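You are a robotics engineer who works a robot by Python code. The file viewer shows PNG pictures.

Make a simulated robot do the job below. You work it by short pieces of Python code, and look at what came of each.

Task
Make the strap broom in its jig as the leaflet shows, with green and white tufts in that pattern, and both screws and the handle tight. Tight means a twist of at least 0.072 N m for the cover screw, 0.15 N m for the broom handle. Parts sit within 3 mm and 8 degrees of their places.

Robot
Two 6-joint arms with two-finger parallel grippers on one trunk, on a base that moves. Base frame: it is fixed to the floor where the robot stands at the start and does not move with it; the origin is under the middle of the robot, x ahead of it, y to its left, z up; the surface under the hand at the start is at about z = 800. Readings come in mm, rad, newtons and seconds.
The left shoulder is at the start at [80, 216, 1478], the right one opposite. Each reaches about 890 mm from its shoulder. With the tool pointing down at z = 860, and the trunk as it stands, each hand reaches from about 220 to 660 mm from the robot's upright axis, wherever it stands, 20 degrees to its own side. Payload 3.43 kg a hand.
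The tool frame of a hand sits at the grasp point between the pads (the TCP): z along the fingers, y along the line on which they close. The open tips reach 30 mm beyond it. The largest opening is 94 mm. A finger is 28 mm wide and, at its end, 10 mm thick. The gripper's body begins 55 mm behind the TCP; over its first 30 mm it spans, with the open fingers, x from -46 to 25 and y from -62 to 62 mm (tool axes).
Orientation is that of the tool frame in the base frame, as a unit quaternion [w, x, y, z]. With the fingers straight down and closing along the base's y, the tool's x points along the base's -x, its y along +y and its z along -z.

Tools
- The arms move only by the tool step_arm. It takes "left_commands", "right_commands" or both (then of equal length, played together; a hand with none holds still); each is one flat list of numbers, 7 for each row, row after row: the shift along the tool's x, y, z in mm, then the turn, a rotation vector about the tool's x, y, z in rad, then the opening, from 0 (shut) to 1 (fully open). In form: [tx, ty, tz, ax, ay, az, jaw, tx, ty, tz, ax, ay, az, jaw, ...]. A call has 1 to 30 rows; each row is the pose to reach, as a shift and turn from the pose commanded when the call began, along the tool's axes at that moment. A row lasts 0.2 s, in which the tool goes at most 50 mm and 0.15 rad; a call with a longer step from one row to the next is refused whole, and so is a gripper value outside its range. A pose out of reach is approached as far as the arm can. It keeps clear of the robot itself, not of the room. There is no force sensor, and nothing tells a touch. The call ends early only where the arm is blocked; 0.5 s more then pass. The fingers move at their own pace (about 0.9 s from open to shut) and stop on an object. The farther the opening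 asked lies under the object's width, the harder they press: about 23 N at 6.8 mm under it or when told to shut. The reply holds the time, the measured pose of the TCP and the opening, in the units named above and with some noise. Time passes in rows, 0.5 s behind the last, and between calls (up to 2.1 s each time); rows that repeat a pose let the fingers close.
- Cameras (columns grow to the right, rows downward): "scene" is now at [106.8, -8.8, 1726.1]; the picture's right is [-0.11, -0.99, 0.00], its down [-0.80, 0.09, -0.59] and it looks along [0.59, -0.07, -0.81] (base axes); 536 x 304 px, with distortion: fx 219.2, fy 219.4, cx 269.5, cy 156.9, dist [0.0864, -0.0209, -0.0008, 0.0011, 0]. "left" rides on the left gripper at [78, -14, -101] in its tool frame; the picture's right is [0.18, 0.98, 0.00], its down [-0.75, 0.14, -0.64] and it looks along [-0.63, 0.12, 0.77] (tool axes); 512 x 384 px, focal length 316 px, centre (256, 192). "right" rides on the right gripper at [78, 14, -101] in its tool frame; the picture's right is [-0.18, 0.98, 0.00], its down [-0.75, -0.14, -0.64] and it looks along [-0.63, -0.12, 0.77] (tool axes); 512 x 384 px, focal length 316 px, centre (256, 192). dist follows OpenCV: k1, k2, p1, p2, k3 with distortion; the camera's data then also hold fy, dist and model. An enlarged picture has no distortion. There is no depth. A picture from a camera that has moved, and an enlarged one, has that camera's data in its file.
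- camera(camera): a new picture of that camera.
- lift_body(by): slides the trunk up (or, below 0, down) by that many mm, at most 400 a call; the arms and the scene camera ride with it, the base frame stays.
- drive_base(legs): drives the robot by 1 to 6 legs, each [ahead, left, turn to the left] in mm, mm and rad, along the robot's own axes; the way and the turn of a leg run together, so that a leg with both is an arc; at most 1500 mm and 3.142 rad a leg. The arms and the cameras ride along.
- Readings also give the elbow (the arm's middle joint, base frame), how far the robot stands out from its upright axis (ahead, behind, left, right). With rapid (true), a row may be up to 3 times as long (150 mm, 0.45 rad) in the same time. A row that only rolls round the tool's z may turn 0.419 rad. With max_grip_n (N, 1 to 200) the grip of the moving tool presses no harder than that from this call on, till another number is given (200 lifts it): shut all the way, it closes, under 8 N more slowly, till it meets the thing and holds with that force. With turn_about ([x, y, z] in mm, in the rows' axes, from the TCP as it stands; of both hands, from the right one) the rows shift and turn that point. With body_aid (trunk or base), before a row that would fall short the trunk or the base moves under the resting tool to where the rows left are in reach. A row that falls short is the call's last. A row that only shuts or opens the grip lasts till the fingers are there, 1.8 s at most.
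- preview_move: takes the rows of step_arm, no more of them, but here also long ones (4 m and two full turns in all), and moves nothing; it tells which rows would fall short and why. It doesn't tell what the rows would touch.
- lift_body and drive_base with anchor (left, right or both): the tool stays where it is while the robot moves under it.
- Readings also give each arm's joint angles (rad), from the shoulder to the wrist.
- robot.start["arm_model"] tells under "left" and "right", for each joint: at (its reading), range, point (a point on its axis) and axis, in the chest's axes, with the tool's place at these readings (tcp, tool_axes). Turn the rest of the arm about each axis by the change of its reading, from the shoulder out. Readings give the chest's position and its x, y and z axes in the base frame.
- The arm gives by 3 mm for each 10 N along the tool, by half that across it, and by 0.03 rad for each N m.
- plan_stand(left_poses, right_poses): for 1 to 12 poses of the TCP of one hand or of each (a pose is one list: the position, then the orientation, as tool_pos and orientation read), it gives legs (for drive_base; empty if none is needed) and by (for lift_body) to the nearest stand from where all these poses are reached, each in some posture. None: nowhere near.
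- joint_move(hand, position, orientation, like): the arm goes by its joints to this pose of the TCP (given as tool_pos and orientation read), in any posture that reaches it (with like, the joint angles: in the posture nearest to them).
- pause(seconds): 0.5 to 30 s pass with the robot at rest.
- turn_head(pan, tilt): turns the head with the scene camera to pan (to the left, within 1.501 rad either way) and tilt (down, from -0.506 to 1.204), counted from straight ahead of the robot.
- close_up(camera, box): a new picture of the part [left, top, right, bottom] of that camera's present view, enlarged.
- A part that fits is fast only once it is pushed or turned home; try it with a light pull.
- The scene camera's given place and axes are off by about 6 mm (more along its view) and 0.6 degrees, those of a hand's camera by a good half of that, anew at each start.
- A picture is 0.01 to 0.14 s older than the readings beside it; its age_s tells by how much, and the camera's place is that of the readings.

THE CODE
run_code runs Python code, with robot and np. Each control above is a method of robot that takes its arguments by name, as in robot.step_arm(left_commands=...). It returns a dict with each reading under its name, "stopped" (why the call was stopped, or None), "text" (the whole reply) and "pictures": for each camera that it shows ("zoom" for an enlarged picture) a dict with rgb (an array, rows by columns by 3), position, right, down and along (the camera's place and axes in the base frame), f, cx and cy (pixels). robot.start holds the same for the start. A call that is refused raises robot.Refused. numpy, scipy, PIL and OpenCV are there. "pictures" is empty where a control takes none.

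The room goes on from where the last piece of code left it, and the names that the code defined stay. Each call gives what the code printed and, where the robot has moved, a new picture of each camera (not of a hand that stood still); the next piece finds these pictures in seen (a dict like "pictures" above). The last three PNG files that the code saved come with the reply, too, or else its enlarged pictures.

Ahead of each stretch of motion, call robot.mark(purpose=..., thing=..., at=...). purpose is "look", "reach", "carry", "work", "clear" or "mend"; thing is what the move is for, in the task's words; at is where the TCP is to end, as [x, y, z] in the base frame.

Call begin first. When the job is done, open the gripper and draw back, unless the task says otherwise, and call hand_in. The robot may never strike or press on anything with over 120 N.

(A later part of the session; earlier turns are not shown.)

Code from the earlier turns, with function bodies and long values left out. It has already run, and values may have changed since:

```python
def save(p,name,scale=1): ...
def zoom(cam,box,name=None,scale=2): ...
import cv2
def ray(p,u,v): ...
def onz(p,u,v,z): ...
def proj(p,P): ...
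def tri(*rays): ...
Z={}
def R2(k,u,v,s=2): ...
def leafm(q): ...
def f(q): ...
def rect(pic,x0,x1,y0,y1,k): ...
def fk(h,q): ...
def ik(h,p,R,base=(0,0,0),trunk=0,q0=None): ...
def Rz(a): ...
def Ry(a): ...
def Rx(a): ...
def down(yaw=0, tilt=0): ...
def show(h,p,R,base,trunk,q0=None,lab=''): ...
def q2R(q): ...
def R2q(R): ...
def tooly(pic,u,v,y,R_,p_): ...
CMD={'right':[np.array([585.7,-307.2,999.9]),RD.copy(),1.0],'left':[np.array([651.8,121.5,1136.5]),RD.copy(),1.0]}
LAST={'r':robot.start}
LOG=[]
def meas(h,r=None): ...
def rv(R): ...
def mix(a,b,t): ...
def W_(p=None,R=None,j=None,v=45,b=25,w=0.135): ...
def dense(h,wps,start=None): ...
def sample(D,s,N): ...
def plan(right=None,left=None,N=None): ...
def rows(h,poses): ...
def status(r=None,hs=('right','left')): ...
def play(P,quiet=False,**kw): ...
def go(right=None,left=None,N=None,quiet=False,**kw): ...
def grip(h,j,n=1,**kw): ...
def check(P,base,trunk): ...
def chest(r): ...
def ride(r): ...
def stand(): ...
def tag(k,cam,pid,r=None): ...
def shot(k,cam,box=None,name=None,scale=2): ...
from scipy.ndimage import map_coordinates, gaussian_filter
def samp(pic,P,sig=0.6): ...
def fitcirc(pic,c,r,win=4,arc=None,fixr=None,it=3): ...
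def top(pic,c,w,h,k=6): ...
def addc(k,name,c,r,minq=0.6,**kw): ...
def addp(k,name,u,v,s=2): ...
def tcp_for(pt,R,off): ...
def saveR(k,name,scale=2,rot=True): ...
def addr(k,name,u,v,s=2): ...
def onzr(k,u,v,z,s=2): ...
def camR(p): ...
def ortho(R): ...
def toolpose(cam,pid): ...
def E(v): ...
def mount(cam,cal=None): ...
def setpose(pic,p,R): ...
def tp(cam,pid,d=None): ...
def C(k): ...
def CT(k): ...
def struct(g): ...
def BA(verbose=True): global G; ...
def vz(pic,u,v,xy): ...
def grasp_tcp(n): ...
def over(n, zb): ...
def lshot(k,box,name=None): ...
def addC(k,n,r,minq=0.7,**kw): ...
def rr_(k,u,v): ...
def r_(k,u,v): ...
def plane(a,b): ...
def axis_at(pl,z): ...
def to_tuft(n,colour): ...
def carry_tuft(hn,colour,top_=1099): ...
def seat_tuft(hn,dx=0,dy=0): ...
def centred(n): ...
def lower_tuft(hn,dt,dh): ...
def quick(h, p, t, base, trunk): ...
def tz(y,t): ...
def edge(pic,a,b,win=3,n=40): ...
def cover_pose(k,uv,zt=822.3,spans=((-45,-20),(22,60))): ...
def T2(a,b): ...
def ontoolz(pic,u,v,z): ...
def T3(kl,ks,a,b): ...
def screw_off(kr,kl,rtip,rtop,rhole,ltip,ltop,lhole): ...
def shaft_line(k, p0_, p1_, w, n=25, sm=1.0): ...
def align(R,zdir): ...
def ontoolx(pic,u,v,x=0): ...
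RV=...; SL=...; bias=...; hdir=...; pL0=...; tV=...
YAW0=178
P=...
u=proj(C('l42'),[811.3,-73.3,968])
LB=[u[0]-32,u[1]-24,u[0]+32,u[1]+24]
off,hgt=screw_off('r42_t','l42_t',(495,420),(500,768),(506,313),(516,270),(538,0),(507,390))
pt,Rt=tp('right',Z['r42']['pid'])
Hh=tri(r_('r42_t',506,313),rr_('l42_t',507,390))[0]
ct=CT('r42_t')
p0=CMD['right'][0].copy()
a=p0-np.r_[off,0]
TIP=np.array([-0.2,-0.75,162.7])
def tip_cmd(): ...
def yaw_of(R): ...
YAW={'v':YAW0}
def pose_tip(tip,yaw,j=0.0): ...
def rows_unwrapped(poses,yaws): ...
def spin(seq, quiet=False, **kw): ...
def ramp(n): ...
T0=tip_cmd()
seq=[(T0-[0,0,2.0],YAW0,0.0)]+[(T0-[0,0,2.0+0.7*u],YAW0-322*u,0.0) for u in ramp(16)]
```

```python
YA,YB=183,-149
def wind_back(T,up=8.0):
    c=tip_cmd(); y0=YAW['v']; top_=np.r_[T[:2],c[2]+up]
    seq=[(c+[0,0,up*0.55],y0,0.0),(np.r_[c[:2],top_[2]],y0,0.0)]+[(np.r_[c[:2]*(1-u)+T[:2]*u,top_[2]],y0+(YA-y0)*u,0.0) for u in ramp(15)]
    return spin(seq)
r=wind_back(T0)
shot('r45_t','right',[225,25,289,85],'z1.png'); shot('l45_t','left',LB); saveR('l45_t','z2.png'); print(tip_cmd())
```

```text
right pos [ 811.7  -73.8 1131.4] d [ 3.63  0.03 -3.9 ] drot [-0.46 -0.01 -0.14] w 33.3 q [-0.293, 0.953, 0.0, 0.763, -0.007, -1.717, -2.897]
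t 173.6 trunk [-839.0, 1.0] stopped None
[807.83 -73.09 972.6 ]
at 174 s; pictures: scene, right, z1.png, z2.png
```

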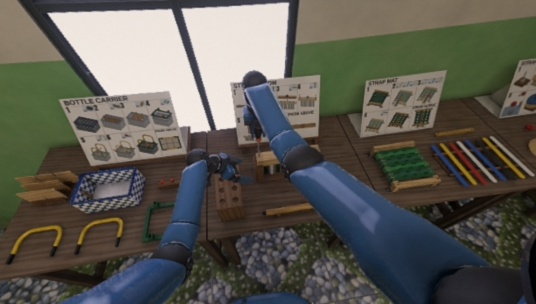

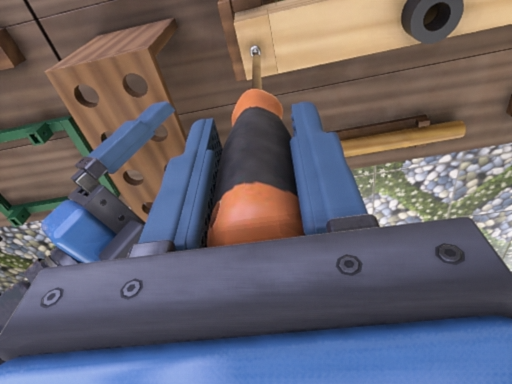

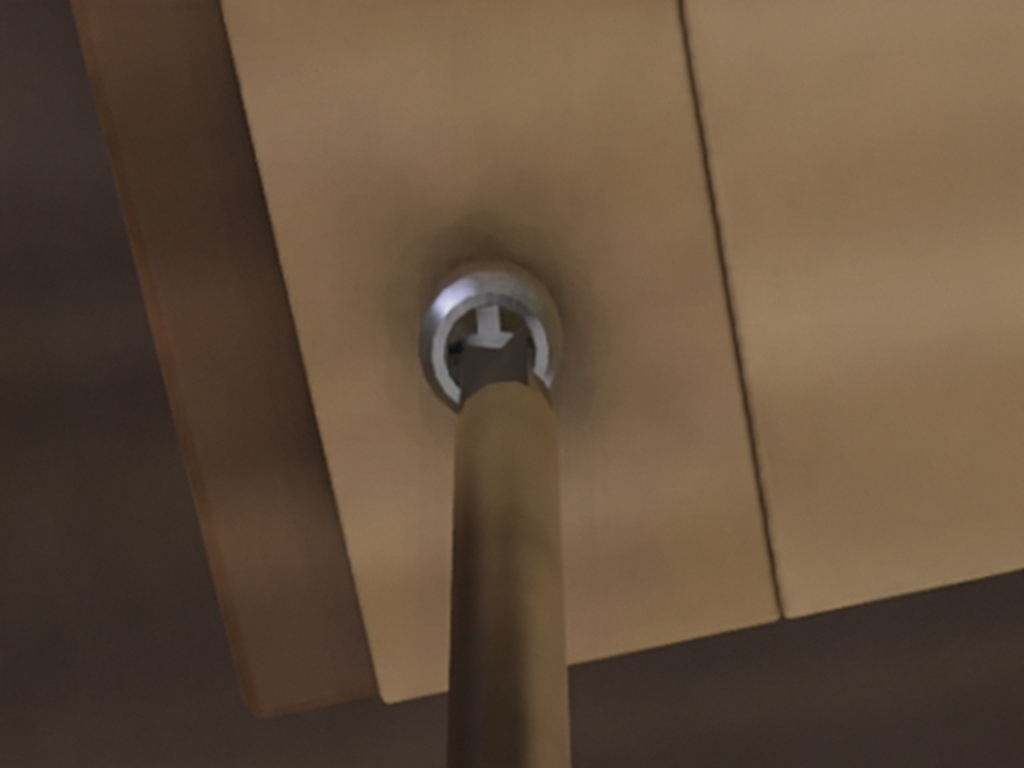

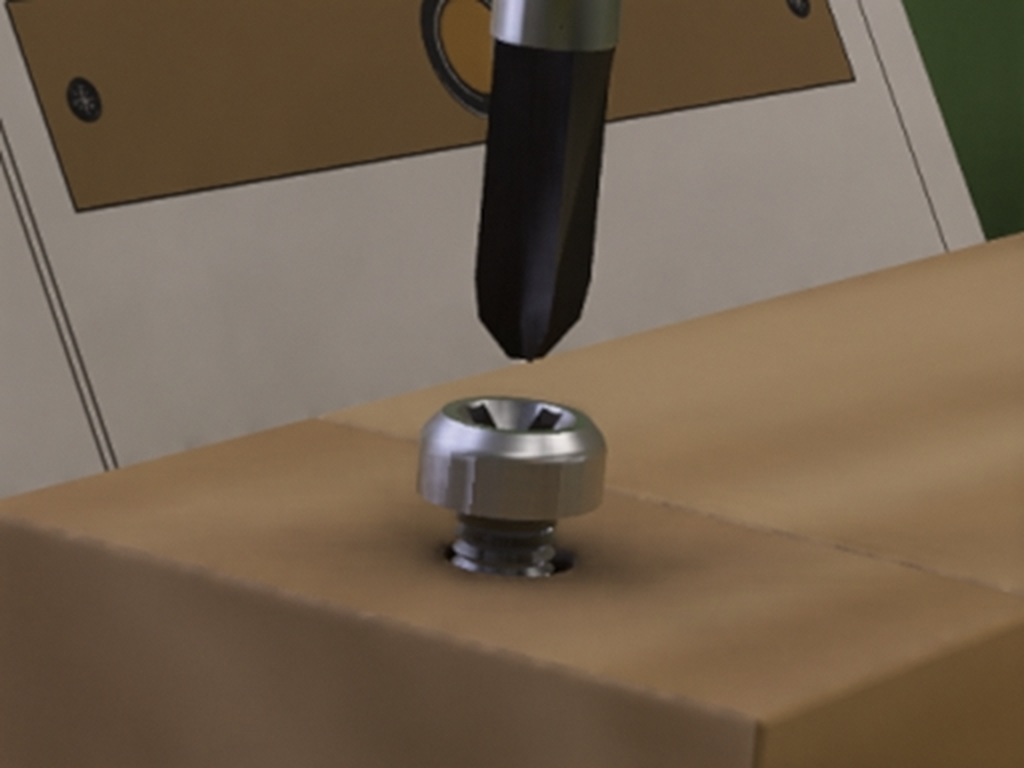

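```python
off,hgt=screw_off('r45_t','l45_t',(505,420),(509,768),(491,352),(528,358),(556,0),(513,414))
pt,Rt=tp('right',Z['r45_t']['pid']); Hh=tri(r_('r45_t',491,352),rr_('l45_t',513,414))[0]; print('tip in tool',Rt.T@(Hh+np.r_[off,hgt]-pt))
print([ontoolx(CT('r45_t'),*u) for u in ((505,420),(509,768))])
TIP=np.array([-0.1,-0.05,162.7]); c=tip_cmd(); T=c-np.r_[off,hgt+3.2+2.6]; print(T)
def stroke(T,y1,feed=0.62,n=15):
    c=tip_cmd(); y0=YAW['v']
    seq=[(np.r_[T[:2],c[2]*0.6+T[2]*0.4],y0,0.0),(np.r_[T[:2],c[2]*0.15+T[2]*0.85],y0,0.0),(T,y0-3,0.0)]+[(T-[0,0,feed*u],y0-3+(y1-y0+3)*u,0.0) for u in ramp(n)]
    return spin(seq)
r=stroke(T,YB)
shot('r46_t','right',[225,25,289,85],'z1.png'); shot('l46_t','left',LB); saveR('l46_t','z2.png')
```

```text
hole [811.65 -73.36 965.77] [0.2 0.2] offset [ 0.01 -0.83] lean over 25 mm [0.41 0.03] tip above 2.784759804791406
tip in tool [ -0.87  -0.17 163.23]
[array([  0.  ,  -0.13, 149.74]), array([ 0.  ,  0.05, 95.6 ])]
[807.96 -72.95 964.02]
right pos [ 810.7  -74.  1125.2] d [ 2.63 -1.05 -0.9 ] drot [-0.22 -0.06 -0.04] w 33.3 q [-0.295, 0.953, 0.0, 0.744, -0.003, -1.695, 2.899]
t 177.5 trunk [-839.0, 1.0] stopped None
at 177 s; pictures: scene, right, z1.png, z2.png
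```

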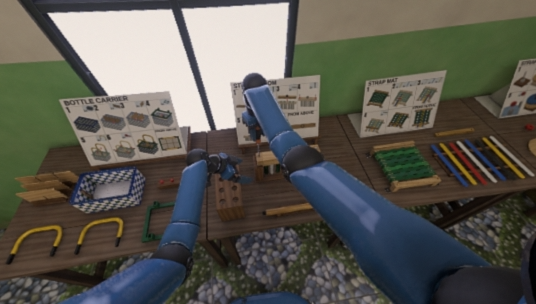

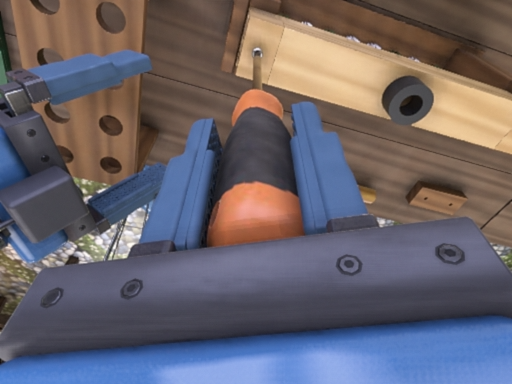

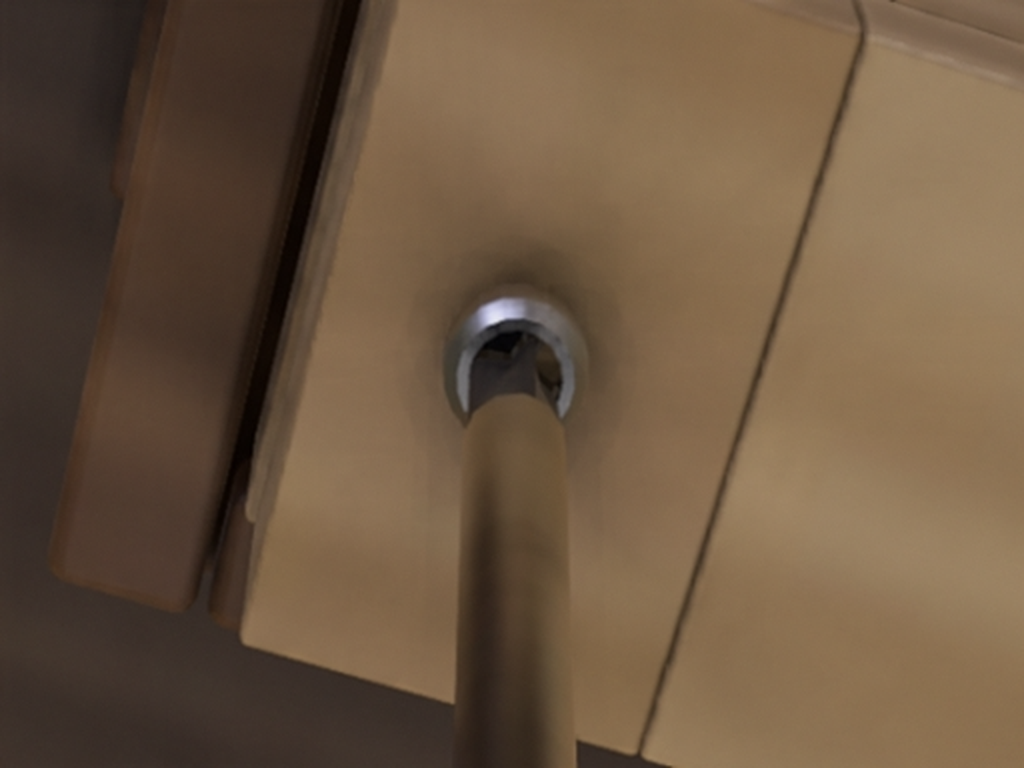

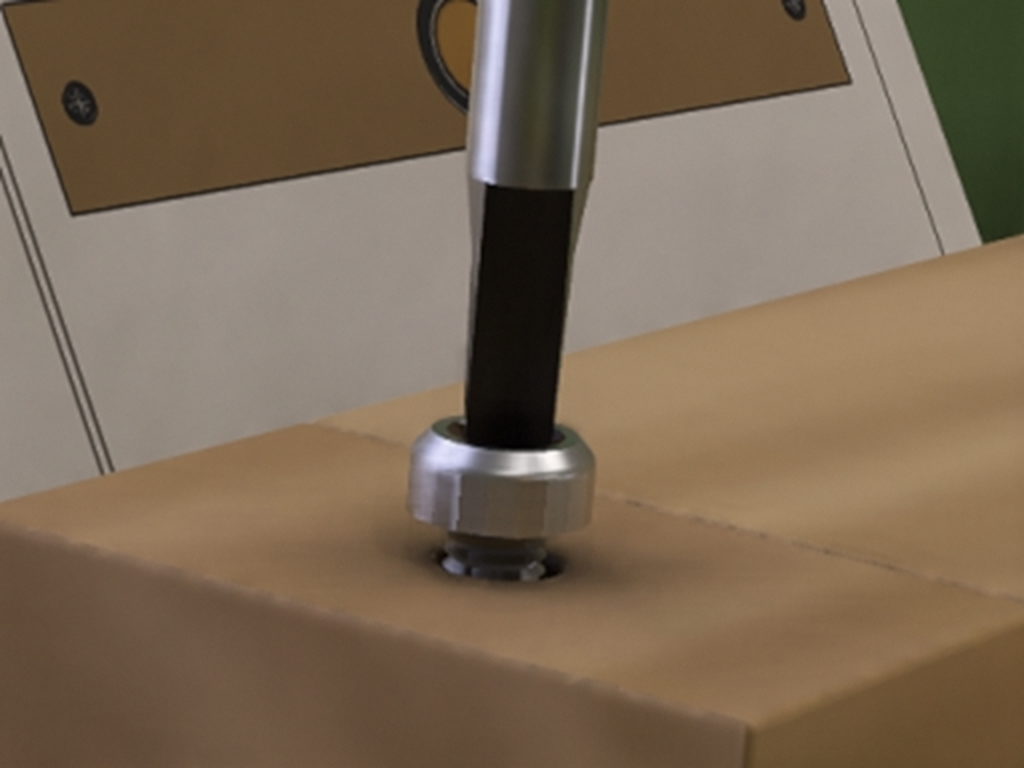

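```python
r=wind_back(T,up=7.5)
shot('r47_t','right',[225,25,289,85],'z1.png'); shot('l47_t','left',LB); saveR('l47_t','z2.png'); print(tip_cmd())
```

```text
right pos [ 810.6  -74.9 1130.4] d [ 2.54 -1.9  -3.2 ] drot [-0.46 -0.13  0.21] w 33.3 q [-0.295, 0.946, 0.0, 0.771, -0.009, -1.717, -2.899]
t 181.3 trunk [-839.0, 1.0] stopped None
[807.96 -72.95 970.9 ]
at 181 s; pictures: scene, right, z1.png, z2.png
```

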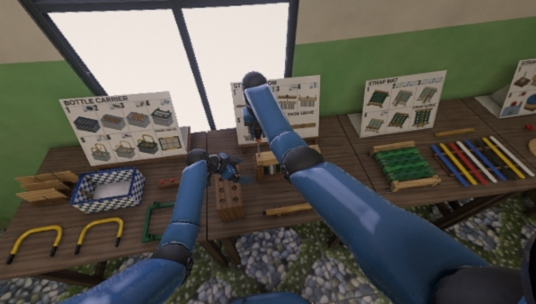

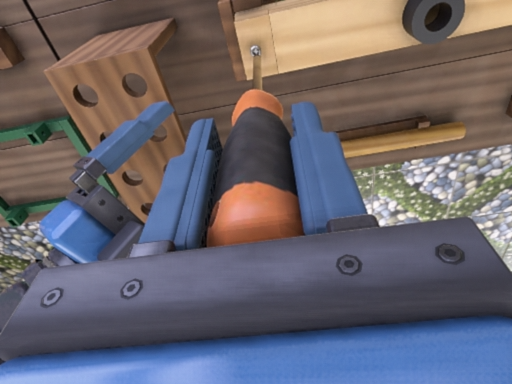

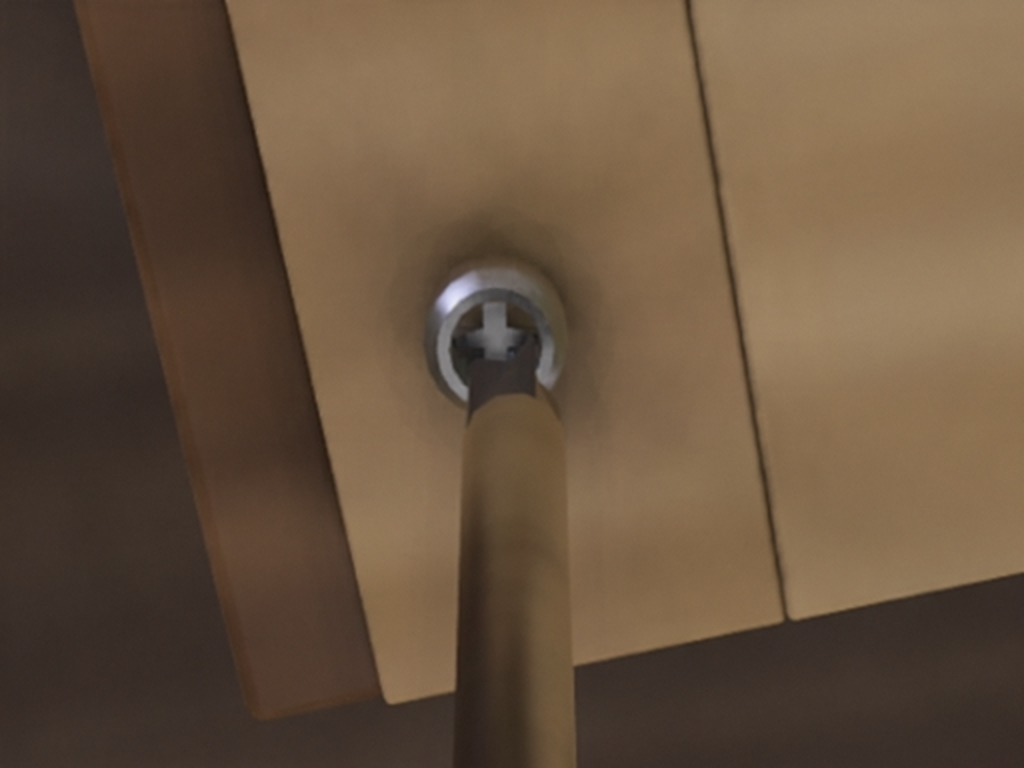

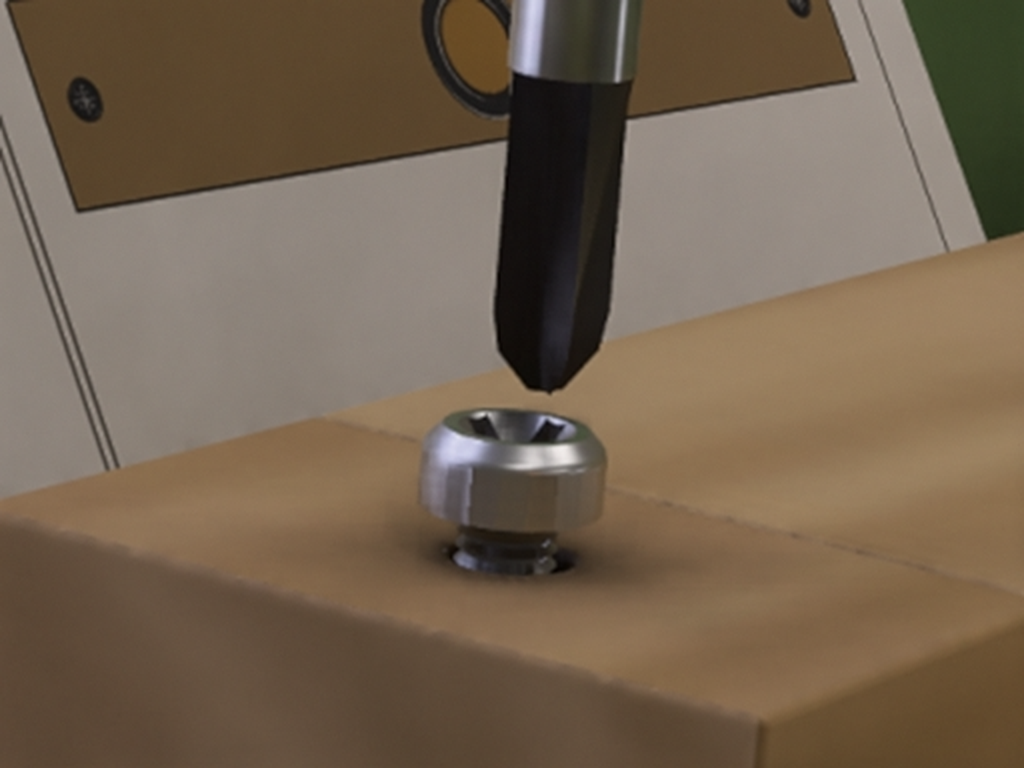

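```python
off,hgt=screw_off('r47_t','l47_t',(513,430),(515,768),(496,343),(548,390),(577,0),(514,426))
pt,Rt=tp('right',Z['r47_t']['pid']); Hh=tri(r_('r47_t',496,343),rr_('l47_t',514,426))[0]; print('tip in tool',Rt.T@(Hh+np.r_[off,hgt]-pt))
def tip_in_hand(k,u,v):
    # the junction of shaft and bit lies at tool z=150; extend the line from the grip centre to the tip
    q=ontoolz(CT(k),u,v,150.0); return q
for k,u,v in (('r42_t',495,381),('r45_t',507,382),('r47_t',514,394)): print(k,tip_in_hand(k,u,v))
TIP=np.array([-1.1,0.3,162.7]); c=tip_cmd(); T=c-np.r_[off,hgt+3.2+2.8]; print(T)
def stroke(T,y1,feed=0.62,n=15,lean=(0,-0.5)):
    c=tip_cmd(); y0=YAW['v']; L=np.r_[lean,0]
    seq=[(np.r_[T[:2],c[2]*0.6+T[2]*0.4],y0,0.0),(np.r_[T[:2],c[2]*0.15+T[2]*0.85],y0,0.0),(T+L*0.5,y0-3,0.0)]+[(T+L-[0,0,feed*u],y0-3+(y1-y0+3)*u,0.0) for u in ramp(n)]
    return spin(seq)
r=stroke(T,YB)
shot('r48_t','right',[225,25,289,85]); shot('l48_t','left',LB); saveR('l48_t','z3.png')
YA=YB+278
def wind_back(T,up=8.0):
    c=tip_cmd(); y0=YAW['v']; top_=c[2]+up; n=int(np.ceil(abs(YA-y0)/23.5))+1
    seq=[(c+[0,0,up*0.55],y0,0.0),(np.r_[c[:2],top_],y0,0.0)]+[(np.r_[c[:2]*(1-u)+T[:2]*u,top_],y0+(YA-y0)*u,0.0) for u in ramp(n)]
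    return spin(seq)
r=wind_back(T,up=8)
shot('r49_t','right',[225,25,289,85],'z1.png'); shot('l49_t','left',LB); saveR('l49_t','z2.png')
```

```text
hole [811.73 -74.3  964.89] [0.24 0.24] offset [-1.22 -0.88] lean over 25 mm [0.49 0.13] tip above 1.831348108699558
tip in tool [ -1.09  -0.01 163.54]
r42_t [  2.21  -0.32 150.  ]
r45_t [  2.02   0.37 150.  ]
r47_t [  1.28   0.65 150.  ]
[808.2  -72.47 963.07]
right pos [ 811.   -74.3 1124.4] d [ 2.01 -2.15 -0.75] drot [-0.33 -0.09  0.21] w 33.3 q [-0.295, 0.958, 0.0, 0.73, -0.005, -1.688, 2.894]
t 185.2 trunk [-839.0, 1.0] stopped None
right pos [ 810.8  -73.6 1130.1] d [ 1.68 -0.46 -3.05] drot [-0.21  0.1   0.07] w 33.3 q [-0.293, 0.958, 0.0, 0.747, -0.003, -1.707, -1.958]
t 188.7 trunk [-839.0, 1.0] stopped None
at 189 s; pictures: scene, right, z3.png, z1.png, z2.png
```

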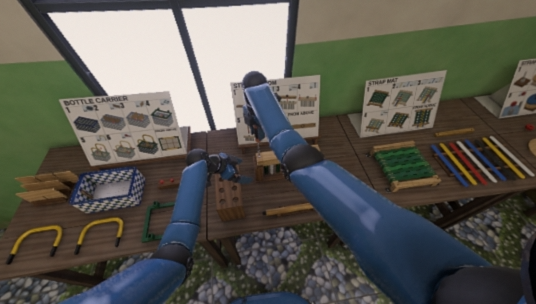

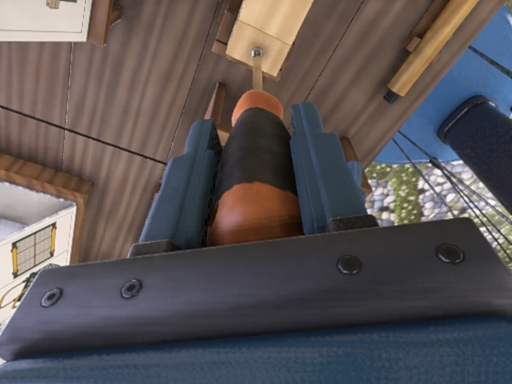

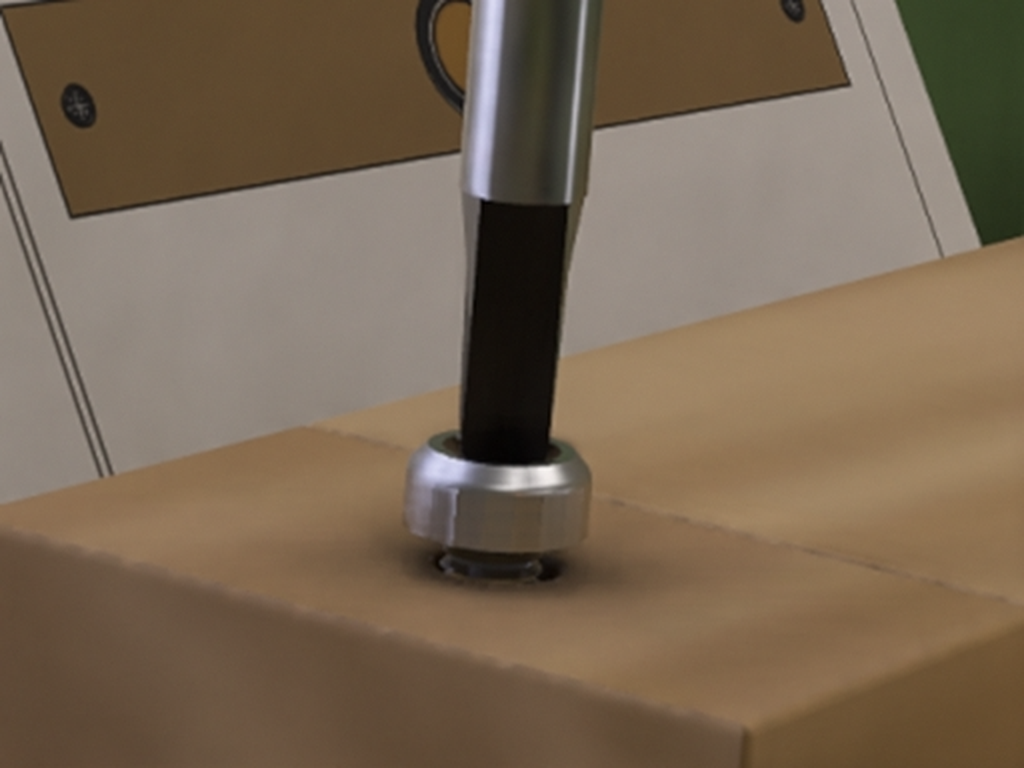

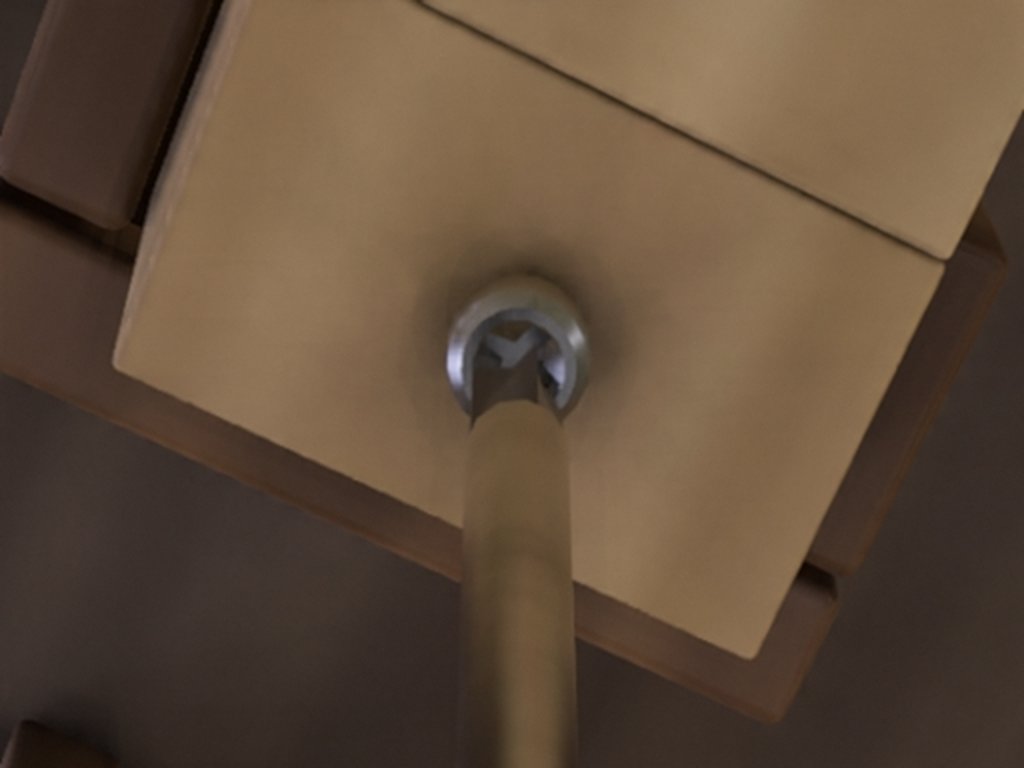

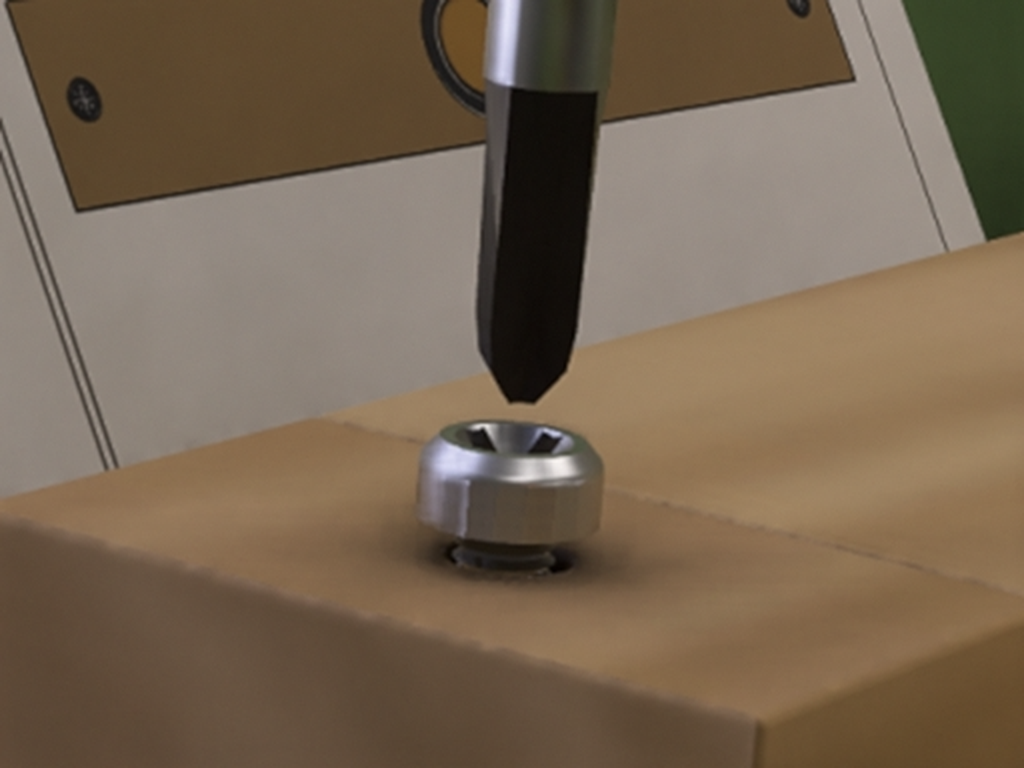

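```python
TIP=np.array([-1.5,0.55,162.7]); c=tip_cmd(); print(c,T)
T=np.array([c[0]+0.3,c[1]+0.1,T[2]-0.6])
r=stroke(T,YB,n=13)
shot('r50_t','right',[225,25,289,85]); shot('l50_t','left',LB)
r=wind_back(T,up=8)
T=T-[0,0,0.6]
r=stroke(T,YB,n=13)
shot('r51_t','right',[225,25,289,85]); shot('l51_t','left',LB); saveR('l51_t','z3.png')
r=wind_back(T,up=8)
shot('r52_t','right',[225,25,289,85],'z1.png'); shot('l52_t','left',LB); saveR('l52_t','z2.png')
```

```text
[807.75 -72.32 970.45] [808.2  -72.47 963.07]
right pos [ 812.3  -73.1 1124.6] d [ 3.25 -1.63  0.05] drot [-0.28  0.16  0.1 ] w 33.3 q [-0.293, 0.967, 0.0, 0.71, -0.002, -1.681, 2.896]
t 192.2 trunk [-839.0, 1.0] stopped None
right pos [ 811.   -74.5 1129.3] d [ 1.58 -1.46 -3.25] drot [-0.31  0.15  0.33] w 33.3 q [-0.291, 0.96, 0.0, 0.74, -0.003, -1.703, -1.96]
t 195.5 trunk [-839.0, 1.0] stopped None
right pos [ 811.6  -72.2 1123.4] d [ 2.55 -0.73 -0.55] drot [-0.36  0.02  0.21] w 33.3 q [-0.297, 0.967, 0.0, 0.71, -0.007, -1.679, 2.894]
t 199.1 trunk [-839.0, 1.0] stopped None
right pos [ 813.4  -75.1 1129.2] d [ 3.98 -2.06 -2.75] drot [-0.26  0.25  0.33] w 33.3 q [-0.291, 0.963, 0.0, 0.731, -0.003, -1.7, -1.962]
t 202.5 trunk [-839.0, 1.0] stopped None
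at 202 s; pictures: scene, z3.png, z1.png, z2.png
```

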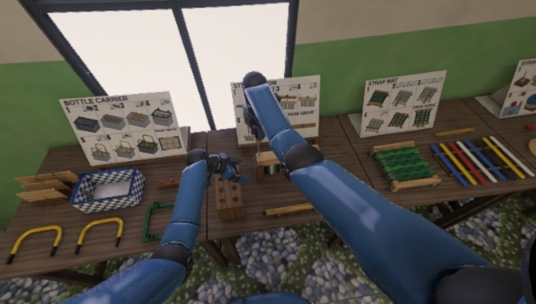

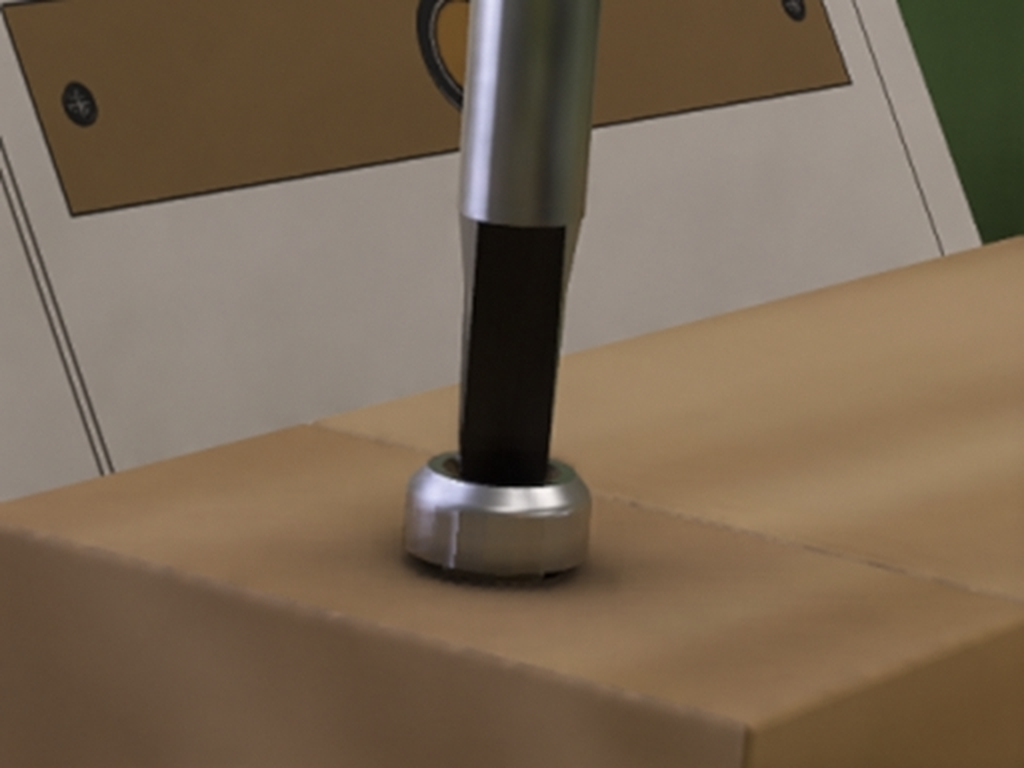

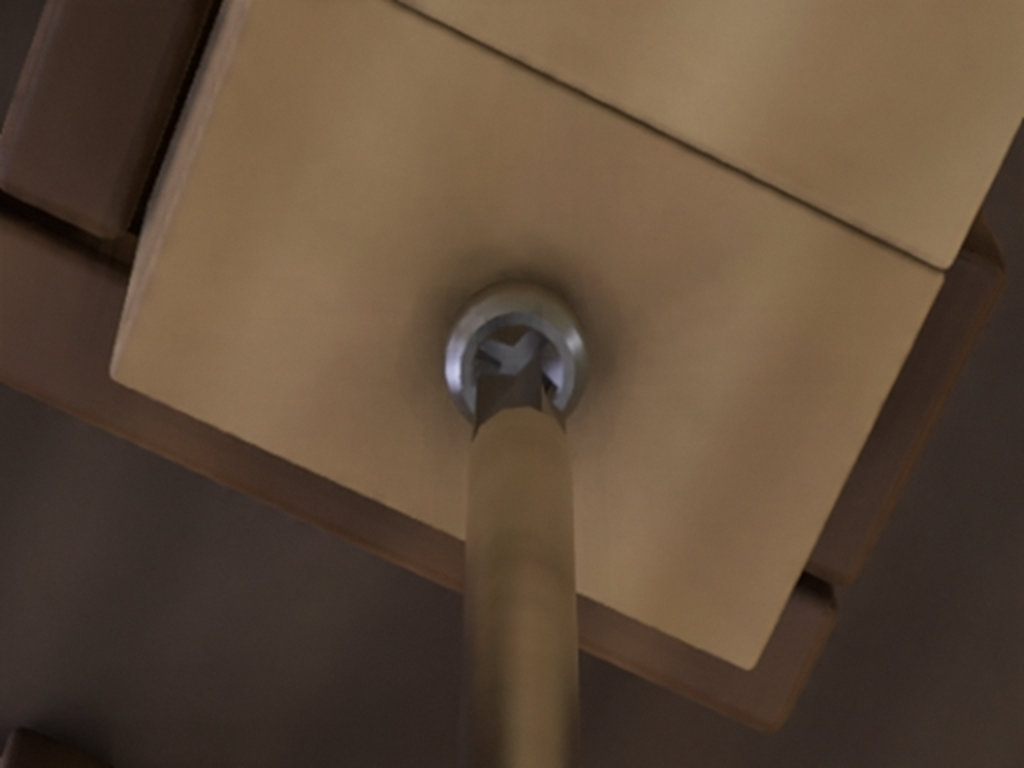

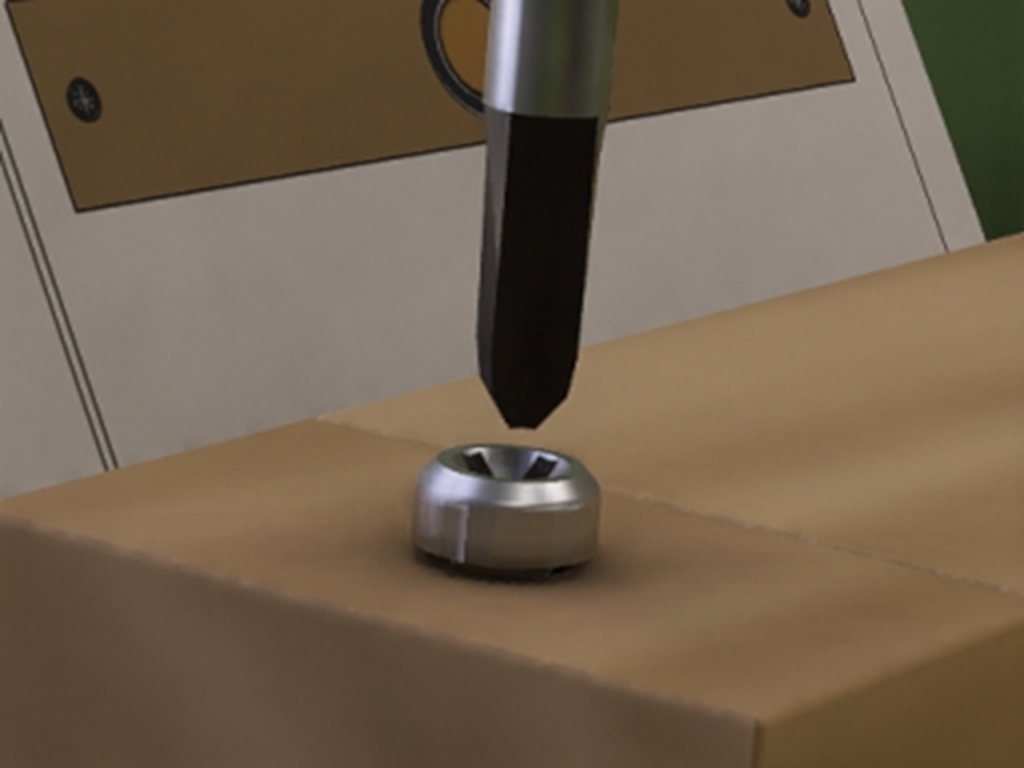

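```python
TIP=np.array([-1.8,0.7,162.7]); c=tip_cmd()
T=np.array([c[0]+0.6,c[1]+0.3,T[2]-0.8]); print(T)
r=stroke(T,YB,n=13,lean=(-0.1,-0.7))
shot('r53_t','right',[225,25,289,85],'z1.png'); shot('l53_t','left',LB); saveR('l53_t','z2.png'); shot('r53_h','right',[150,30,370,245],'z3.png')
```

```text
[808.35 -71.78 961.07]
right pos [ 812.2  -73.  1123.1] d [ 2.77 -2.05 -0.05] drot [-0.33 -0.09  0.1 ] w 33.3 q [-0.297, 0.967, 0.0, 0.707, -0.005, -1.676, 2.897]
t 206.0 trunk [-839.0, 1.0] stopped None
at 206 s; pictures: scene, right, z1.png, z2.png, z3.png
```

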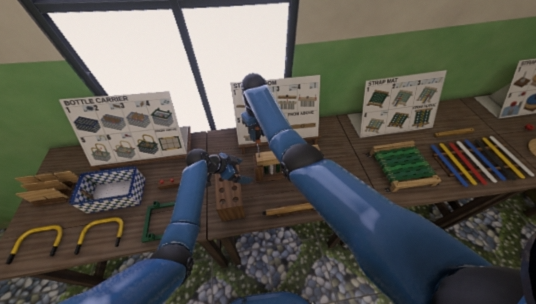

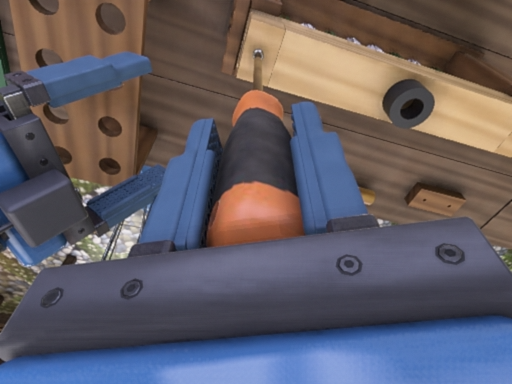

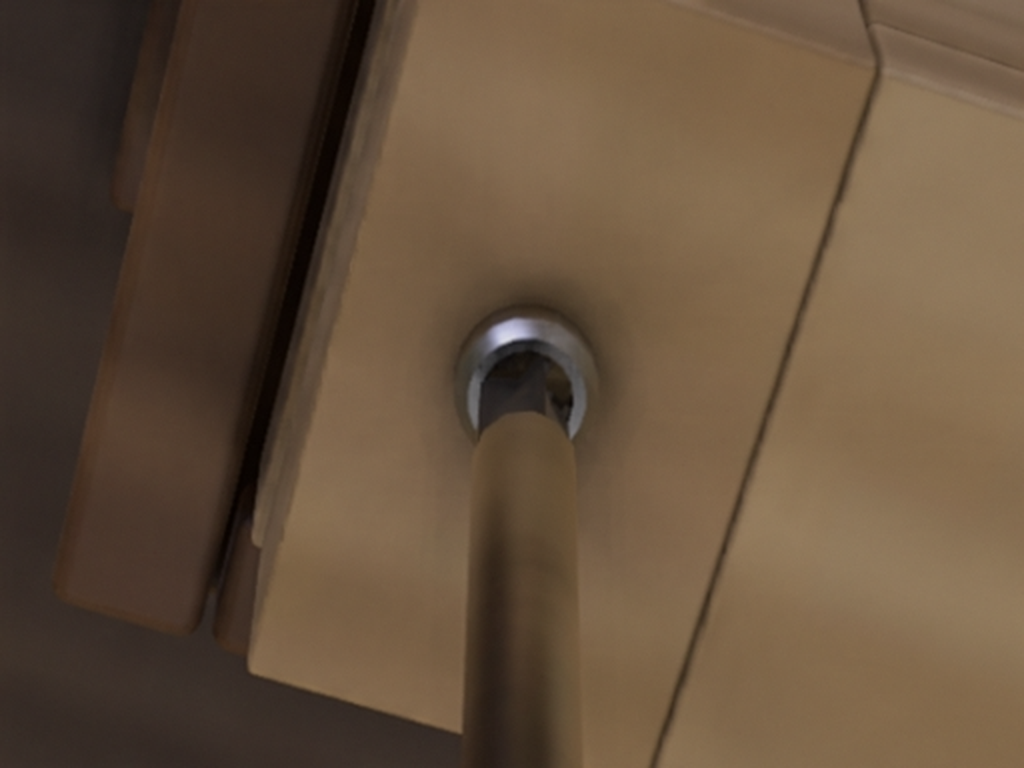

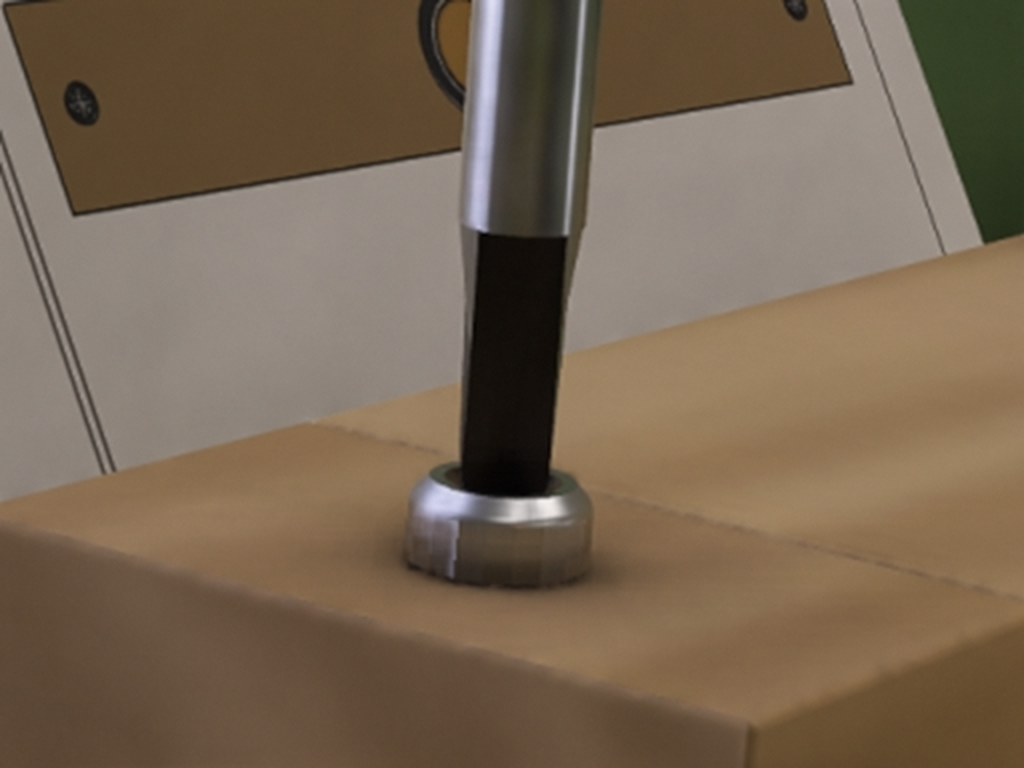

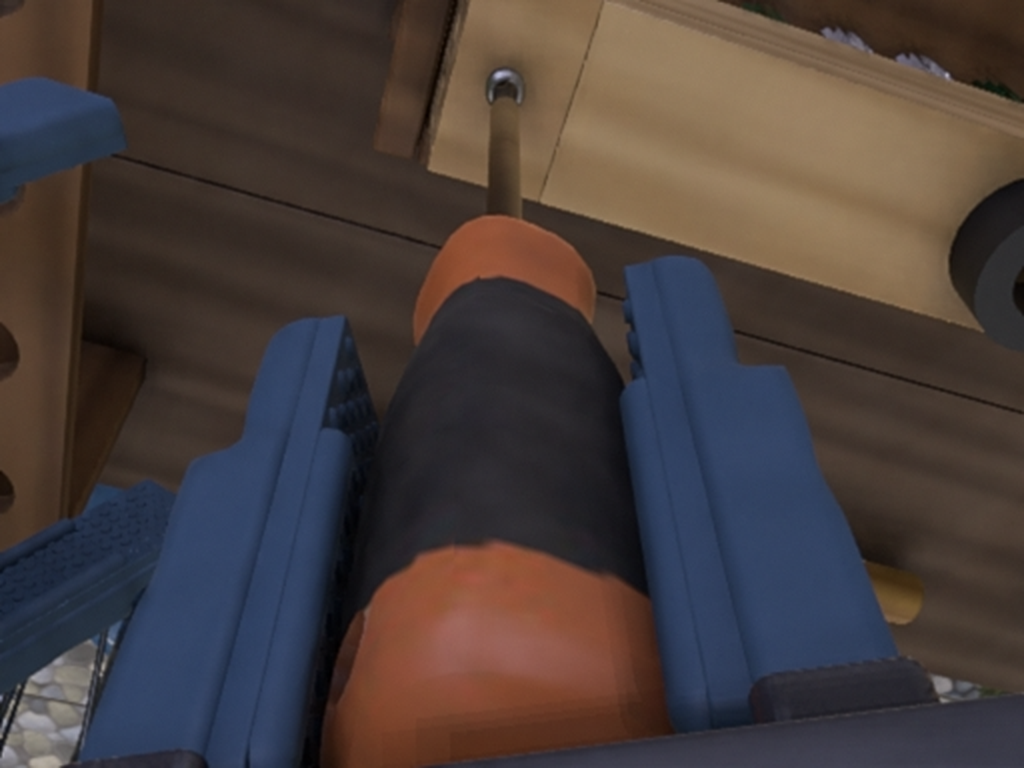

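```python
TIP=np.array([-2.0,0.85,162.7]); T=np.array([808.3,-71.9,960.3])
r=wind_back(T,up=8)
shot('r54_t','right',[225,25,289,85],'z3.png'); shot('l54_t','left',LB)
T=T-[0,0,0.7]
r=stroke(T,YA-80,feed=0.2,n=6,lean=(-0.1,-0.7))
shot('r55_t','right',[225,25,289,85],'z1.png'); shot('l55_t','left',LB); saveR('l55_t','z2.png'); shot('r55_h','right',[150,30,370,245])
def notch(k,ref='r53_h'):
    a=cv2.cvtColor(Z[ref]['rgb'].astype(np.uint8),cv2.COLOR_RGB2BGR); 
    def seam(k):
        im=Z[k]['rgb'].astype(float); o=(im[...,0]-im[...,2])/(im.sum(-1)+30); o=gaussian_filter(o,0.8)[255:310,200:310]
        g=np.gradient(o,axis=0); w=np.clip(g,0,None)**3; return (w*np.arange(55)[:,None]).sum(0)/w.sum(0)
    s0,s1=seam(ref),seam(k); h0=s0-gaussian_filter(s0,7); h1=s1-gaussian_filter(s1,7)
    best=max(range(-40,41),key=lambda d:np.sum(h0[max(0,-d):110-max(0,d)]*h1[max(0,d):110-max(0,-d)]))
    print('seam shift px',best,'height',np.mean(s1-s0))
notch('r55_h')
```

```text
right pos [ 812.5  -73.2 1128.2] d [ 2.28 -0.28 -2.95] drot [-0.15 -0.05  0.33] w 33.3 q [-0.291, 0.962, 0.0, 0.735, -0.002, -1.695, -1.962]
t 209.3 trunk [-839.0, 1.0] stopped None
right pos [ 810.6  -75.2 1123.3] d [ 3.07 -0.53  1.2 ] drot [-0.06 -0.15  0.39] w 33.3 q [-0.29, 0.948, 0.0, 0.742, -0.002, -1.689, -0.569]
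t 211.4 trunk [-839.0, 1.0] stopped None
seam shift px 0 height 0.17475288580220424
at 211 s; pictures: scene, right, z3.png, z1.png, z2.png
```

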